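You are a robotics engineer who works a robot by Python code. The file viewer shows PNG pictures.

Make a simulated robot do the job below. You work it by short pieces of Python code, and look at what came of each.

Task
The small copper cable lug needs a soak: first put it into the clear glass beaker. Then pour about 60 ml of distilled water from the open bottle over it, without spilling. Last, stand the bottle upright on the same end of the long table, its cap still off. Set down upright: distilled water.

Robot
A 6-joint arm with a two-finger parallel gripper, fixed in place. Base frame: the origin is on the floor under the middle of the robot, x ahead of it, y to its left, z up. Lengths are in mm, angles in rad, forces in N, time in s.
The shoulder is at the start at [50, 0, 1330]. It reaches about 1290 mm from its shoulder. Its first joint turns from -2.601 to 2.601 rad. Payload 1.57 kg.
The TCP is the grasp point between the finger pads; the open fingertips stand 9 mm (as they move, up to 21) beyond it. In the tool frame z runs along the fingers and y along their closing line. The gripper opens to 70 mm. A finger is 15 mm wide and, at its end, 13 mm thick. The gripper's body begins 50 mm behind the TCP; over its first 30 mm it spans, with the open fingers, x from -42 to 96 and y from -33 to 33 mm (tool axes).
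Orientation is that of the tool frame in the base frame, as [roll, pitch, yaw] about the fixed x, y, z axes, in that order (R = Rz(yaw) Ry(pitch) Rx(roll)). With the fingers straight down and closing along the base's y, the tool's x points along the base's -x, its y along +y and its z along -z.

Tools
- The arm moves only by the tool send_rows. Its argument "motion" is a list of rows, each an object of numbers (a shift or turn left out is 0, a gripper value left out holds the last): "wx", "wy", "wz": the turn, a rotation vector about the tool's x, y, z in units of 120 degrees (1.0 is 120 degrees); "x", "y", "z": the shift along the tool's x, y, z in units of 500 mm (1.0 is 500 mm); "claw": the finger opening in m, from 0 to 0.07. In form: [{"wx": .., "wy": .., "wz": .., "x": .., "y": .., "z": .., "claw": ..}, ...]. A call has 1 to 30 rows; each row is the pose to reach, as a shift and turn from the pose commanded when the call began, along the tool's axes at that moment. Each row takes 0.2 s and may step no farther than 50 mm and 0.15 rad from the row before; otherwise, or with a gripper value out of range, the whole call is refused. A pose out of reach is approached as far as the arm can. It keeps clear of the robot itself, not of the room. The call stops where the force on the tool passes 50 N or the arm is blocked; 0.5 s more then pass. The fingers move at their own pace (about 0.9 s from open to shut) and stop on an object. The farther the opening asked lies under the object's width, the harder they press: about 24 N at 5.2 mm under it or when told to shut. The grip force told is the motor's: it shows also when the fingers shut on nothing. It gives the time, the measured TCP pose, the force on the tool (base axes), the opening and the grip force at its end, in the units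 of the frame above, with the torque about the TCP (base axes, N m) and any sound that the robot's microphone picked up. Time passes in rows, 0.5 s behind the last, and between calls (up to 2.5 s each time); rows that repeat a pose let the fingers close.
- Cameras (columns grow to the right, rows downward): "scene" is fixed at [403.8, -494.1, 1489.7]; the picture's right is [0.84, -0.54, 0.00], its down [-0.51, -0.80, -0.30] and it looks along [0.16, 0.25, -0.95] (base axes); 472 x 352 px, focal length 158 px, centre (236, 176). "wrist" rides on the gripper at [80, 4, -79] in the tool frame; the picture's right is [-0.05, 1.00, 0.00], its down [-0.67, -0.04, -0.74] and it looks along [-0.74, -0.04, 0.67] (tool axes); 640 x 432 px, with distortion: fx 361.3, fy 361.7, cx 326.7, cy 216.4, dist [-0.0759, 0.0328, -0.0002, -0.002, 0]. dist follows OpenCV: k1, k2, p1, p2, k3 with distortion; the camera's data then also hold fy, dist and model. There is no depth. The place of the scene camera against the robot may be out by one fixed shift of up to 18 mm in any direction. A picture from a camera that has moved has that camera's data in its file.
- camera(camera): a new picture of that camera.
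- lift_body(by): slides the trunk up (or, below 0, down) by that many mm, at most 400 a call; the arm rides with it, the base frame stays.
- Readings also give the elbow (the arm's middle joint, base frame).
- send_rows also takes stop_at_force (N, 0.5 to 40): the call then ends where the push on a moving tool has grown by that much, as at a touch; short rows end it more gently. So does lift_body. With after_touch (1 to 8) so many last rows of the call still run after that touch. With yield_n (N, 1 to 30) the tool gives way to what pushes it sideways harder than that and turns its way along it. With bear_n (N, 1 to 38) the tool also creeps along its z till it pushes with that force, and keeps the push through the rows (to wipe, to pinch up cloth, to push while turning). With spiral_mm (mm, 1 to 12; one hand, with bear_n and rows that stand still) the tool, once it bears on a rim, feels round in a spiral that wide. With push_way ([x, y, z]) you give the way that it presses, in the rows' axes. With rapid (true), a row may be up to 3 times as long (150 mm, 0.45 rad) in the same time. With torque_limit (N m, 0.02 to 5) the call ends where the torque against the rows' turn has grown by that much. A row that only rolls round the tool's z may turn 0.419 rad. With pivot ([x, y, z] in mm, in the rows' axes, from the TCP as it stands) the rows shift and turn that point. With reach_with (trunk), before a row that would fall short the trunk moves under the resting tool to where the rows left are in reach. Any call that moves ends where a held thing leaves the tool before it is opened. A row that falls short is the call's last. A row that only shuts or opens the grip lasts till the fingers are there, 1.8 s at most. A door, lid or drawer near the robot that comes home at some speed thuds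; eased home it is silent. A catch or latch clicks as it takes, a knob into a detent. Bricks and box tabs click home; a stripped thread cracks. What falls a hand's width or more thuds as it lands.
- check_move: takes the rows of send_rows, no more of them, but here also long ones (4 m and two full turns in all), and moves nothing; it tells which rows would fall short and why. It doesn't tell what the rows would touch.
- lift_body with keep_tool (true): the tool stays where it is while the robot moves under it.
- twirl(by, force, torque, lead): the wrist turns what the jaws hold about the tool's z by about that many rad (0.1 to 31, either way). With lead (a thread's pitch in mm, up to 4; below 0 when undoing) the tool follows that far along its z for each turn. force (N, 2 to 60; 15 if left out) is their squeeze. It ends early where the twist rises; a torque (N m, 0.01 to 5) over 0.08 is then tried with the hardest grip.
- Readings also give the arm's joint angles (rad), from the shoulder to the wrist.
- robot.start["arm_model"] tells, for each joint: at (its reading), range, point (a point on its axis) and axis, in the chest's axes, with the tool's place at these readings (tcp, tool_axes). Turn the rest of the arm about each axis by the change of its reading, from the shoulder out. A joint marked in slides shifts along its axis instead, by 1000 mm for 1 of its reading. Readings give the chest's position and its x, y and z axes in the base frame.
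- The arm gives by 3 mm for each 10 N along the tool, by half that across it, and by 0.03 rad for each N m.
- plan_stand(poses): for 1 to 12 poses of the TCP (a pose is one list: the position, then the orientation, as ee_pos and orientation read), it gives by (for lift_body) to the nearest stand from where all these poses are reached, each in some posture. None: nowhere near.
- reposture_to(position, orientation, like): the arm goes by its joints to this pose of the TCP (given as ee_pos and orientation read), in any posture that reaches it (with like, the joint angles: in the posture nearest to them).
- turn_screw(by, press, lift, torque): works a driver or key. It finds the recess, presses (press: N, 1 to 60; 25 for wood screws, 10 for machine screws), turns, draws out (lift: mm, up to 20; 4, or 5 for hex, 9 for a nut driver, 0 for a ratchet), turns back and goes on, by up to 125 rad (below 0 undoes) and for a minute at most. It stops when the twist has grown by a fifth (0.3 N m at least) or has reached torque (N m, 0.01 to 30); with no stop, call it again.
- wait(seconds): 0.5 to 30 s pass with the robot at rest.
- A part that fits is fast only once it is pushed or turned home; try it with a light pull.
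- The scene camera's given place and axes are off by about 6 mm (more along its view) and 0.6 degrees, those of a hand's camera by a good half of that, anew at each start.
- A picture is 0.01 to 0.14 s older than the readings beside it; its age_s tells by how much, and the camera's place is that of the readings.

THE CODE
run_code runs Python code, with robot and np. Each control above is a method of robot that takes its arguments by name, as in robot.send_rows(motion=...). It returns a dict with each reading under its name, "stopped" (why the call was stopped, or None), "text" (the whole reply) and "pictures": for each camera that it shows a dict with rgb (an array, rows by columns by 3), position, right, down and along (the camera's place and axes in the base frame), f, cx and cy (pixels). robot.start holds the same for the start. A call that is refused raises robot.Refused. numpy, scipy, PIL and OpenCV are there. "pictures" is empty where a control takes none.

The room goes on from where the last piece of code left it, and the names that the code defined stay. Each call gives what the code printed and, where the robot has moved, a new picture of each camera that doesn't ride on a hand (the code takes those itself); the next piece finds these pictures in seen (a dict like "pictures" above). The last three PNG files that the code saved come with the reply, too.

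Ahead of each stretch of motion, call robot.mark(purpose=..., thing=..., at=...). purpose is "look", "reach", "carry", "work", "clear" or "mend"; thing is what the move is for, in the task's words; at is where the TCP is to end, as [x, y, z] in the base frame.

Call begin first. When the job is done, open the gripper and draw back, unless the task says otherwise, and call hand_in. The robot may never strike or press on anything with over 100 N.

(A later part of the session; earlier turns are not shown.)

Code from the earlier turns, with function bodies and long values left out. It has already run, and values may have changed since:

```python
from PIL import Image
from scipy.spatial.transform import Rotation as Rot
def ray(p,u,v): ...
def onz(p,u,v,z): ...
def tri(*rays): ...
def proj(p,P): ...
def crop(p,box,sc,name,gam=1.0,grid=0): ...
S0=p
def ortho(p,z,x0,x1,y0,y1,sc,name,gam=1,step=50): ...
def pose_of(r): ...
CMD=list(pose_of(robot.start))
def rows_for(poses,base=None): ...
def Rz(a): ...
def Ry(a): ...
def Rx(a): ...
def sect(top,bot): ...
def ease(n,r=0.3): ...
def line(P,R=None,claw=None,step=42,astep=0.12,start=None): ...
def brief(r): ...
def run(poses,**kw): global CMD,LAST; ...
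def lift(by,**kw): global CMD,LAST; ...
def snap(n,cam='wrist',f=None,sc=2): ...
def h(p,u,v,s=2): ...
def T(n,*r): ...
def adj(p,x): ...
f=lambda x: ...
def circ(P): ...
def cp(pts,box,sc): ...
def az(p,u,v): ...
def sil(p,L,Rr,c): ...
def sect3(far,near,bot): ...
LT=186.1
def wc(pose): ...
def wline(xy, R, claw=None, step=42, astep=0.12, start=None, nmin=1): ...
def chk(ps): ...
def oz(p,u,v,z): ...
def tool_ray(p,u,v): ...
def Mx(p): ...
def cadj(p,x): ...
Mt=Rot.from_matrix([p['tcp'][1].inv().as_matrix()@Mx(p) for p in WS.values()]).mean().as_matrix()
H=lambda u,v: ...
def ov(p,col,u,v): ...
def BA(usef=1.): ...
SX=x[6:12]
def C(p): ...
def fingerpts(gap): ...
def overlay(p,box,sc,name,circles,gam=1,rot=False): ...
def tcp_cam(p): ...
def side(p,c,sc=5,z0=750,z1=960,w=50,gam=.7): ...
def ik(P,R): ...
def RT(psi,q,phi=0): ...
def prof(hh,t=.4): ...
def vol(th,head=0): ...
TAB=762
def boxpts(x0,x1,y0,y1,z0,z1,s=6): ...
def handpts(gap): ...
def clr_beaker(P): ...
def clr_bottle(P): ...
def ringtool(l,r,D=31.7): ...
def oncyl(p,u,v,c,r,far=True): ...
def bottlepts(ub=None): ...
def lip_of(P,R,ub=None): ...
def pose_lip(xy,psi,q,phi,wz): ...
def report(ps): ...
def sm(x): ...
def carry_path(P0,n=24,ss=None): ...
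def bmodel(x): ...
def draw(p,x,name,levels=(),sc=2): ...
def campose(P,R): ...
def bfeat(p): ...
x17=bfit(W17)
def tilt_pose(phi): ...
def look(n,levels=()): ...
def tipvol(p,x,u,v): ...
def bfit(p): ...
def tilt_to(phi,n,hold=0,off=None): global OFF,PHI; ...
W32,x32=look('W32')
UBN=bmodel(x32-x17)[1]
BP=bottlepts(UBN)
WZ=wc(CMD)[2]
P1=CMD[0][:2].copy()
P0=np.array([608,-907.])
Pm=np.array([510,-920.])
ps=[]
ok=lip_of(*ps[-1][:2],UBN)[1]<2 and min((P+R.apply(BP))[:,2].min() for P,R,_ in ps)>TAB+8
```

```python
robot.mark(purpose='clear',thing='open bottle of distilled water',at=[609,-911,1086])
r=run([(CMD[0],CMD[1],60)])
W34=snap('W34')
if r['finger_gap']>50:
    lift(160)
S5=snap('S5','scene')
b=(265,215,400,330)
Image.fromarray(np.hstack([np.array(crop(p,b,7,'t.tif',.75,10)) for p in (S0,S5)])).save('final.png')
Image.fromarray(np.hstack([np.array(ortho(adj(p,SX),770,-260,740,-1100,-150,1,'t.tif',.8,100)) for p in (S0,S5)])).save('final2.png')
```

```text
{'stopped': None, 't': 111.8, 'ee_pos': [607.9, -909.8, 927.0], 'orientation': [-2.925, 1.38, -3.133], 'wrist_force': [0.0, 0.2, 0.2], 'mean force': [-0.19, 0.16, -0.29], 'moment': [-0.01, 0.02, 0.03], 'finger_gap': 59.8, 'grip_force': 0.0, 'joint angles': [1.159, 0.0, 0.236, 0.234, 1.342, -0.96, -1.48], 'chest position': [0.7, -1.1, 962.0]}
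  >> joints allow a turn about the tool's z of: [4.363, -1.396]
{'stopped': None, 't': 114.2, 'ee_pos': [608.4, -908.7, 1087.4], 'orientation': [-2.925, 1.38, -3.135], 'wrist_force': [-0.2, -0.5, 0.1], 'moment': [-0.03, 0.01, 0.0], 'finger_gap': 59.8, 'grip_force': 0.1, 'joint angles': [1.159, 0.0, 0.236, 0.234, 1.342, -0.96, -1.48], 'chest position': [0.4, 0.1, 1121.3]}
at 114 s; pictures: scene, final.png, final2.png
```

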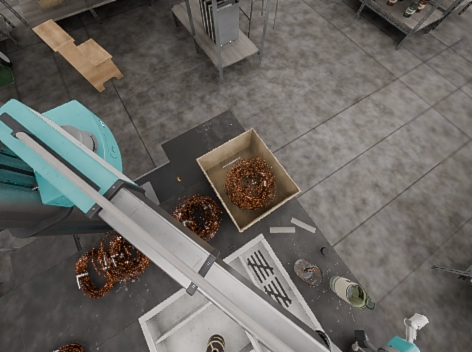

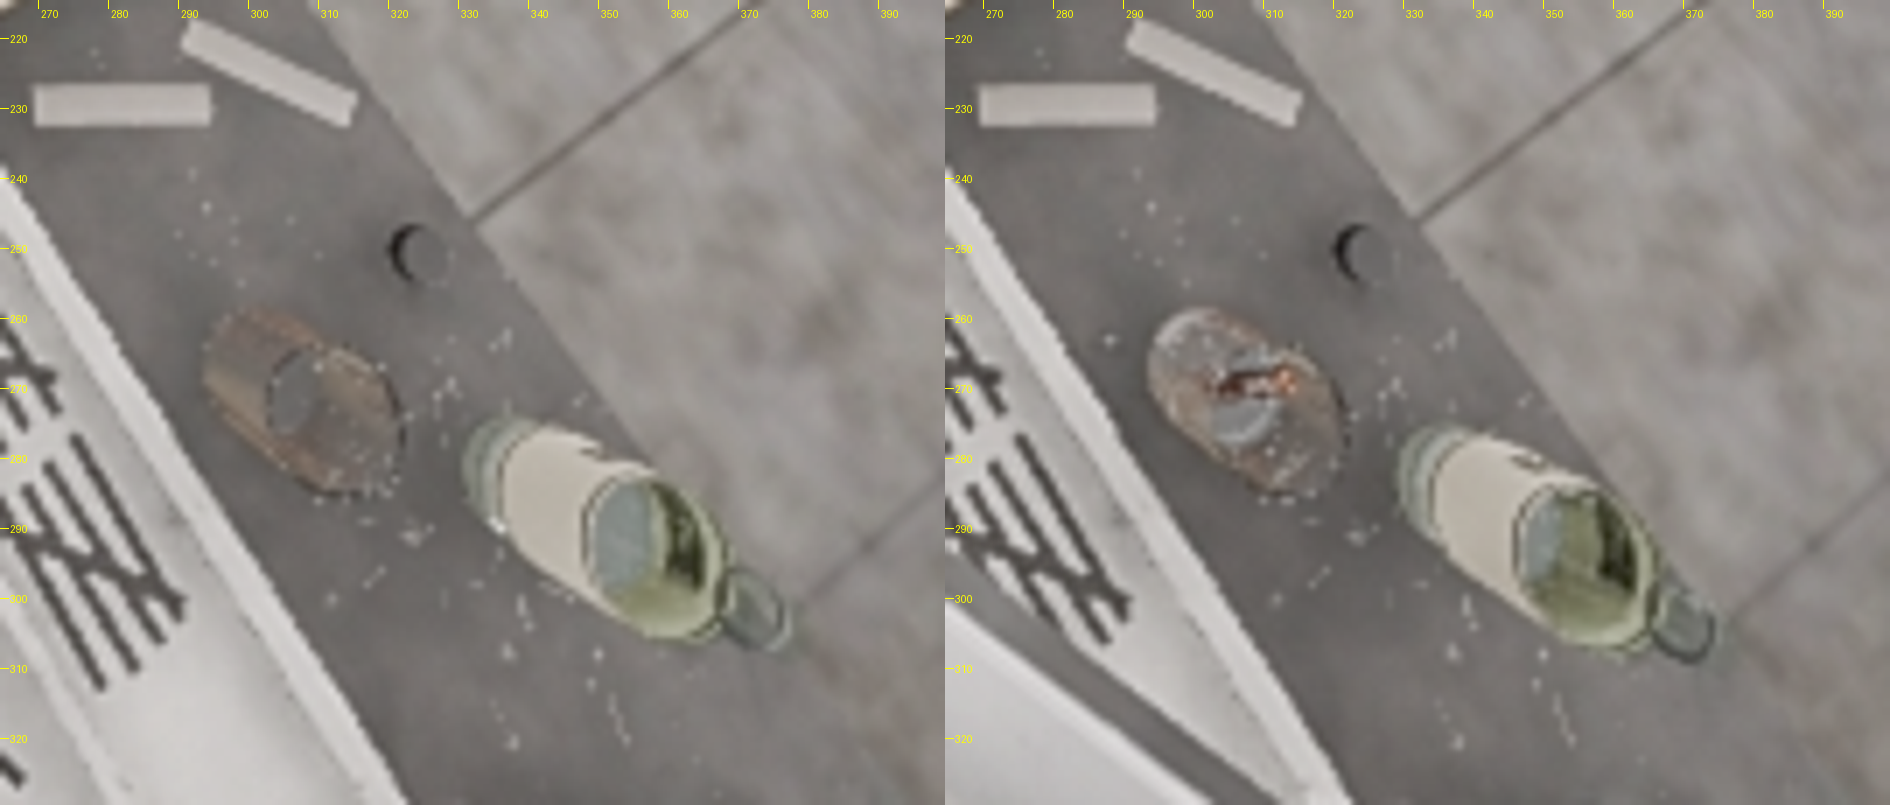

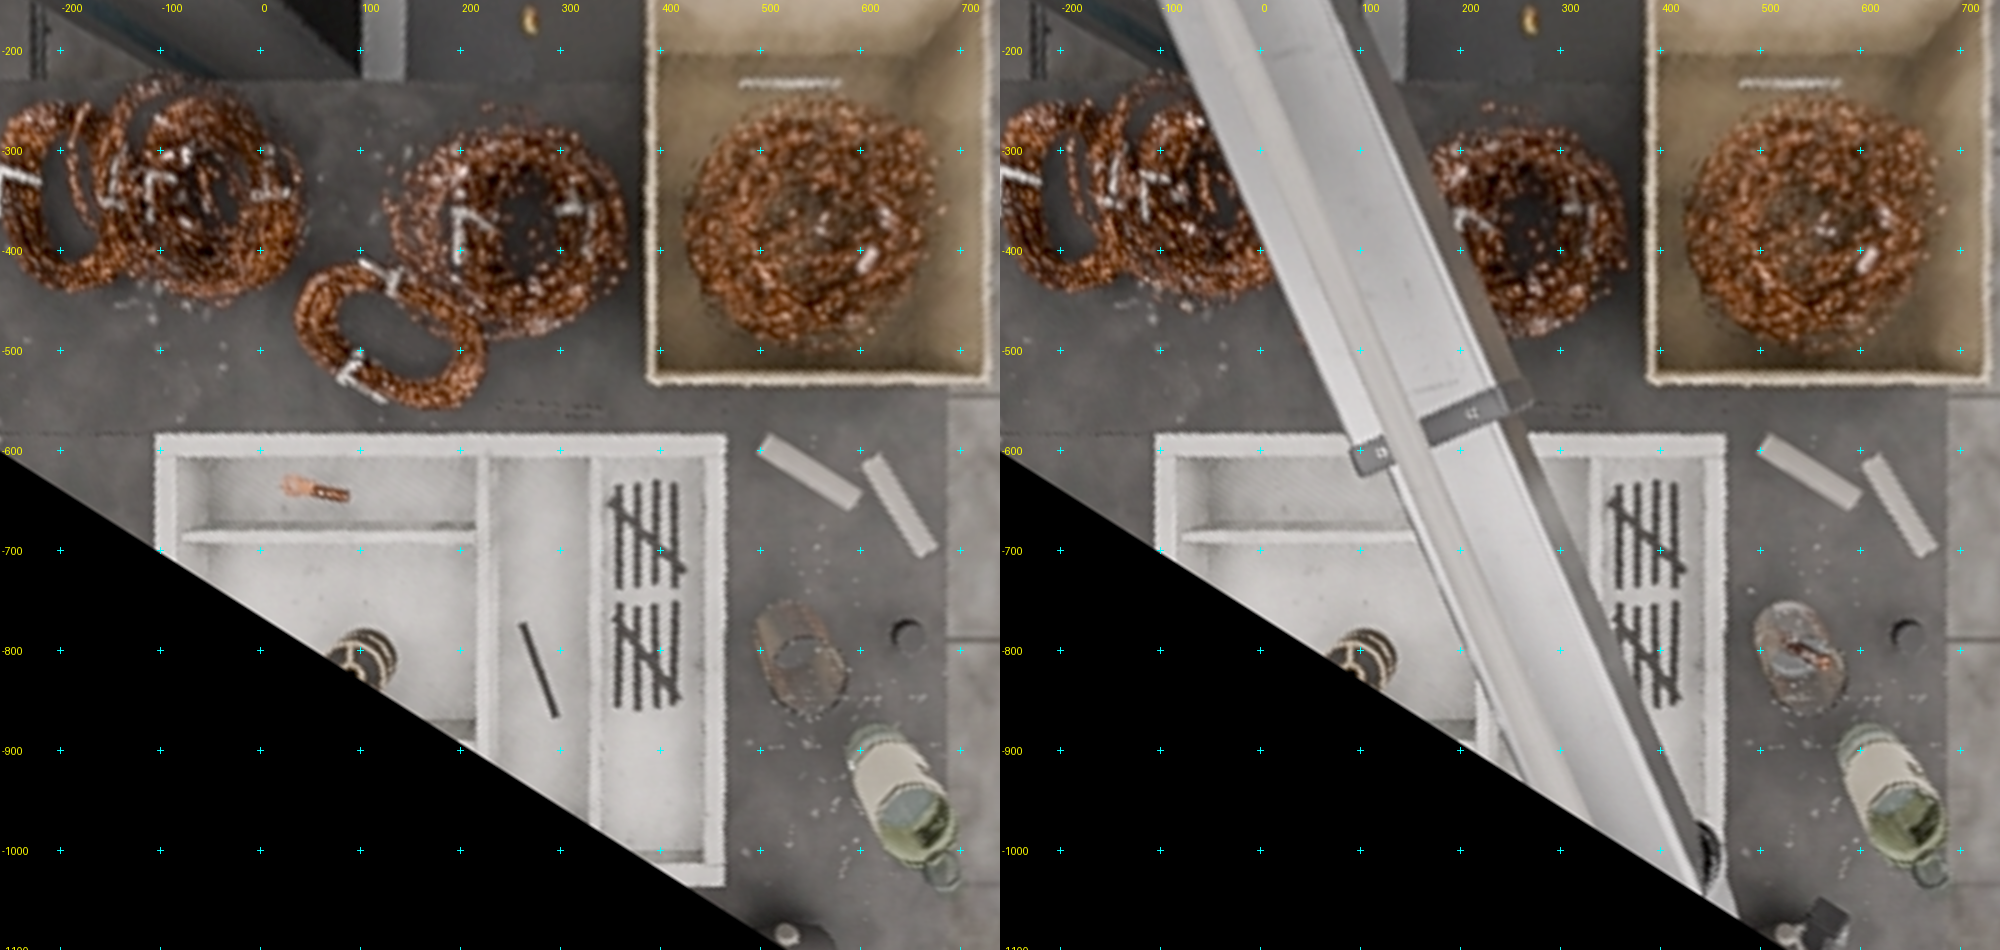

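Request:
hand_in()

```text
Handed in.
```

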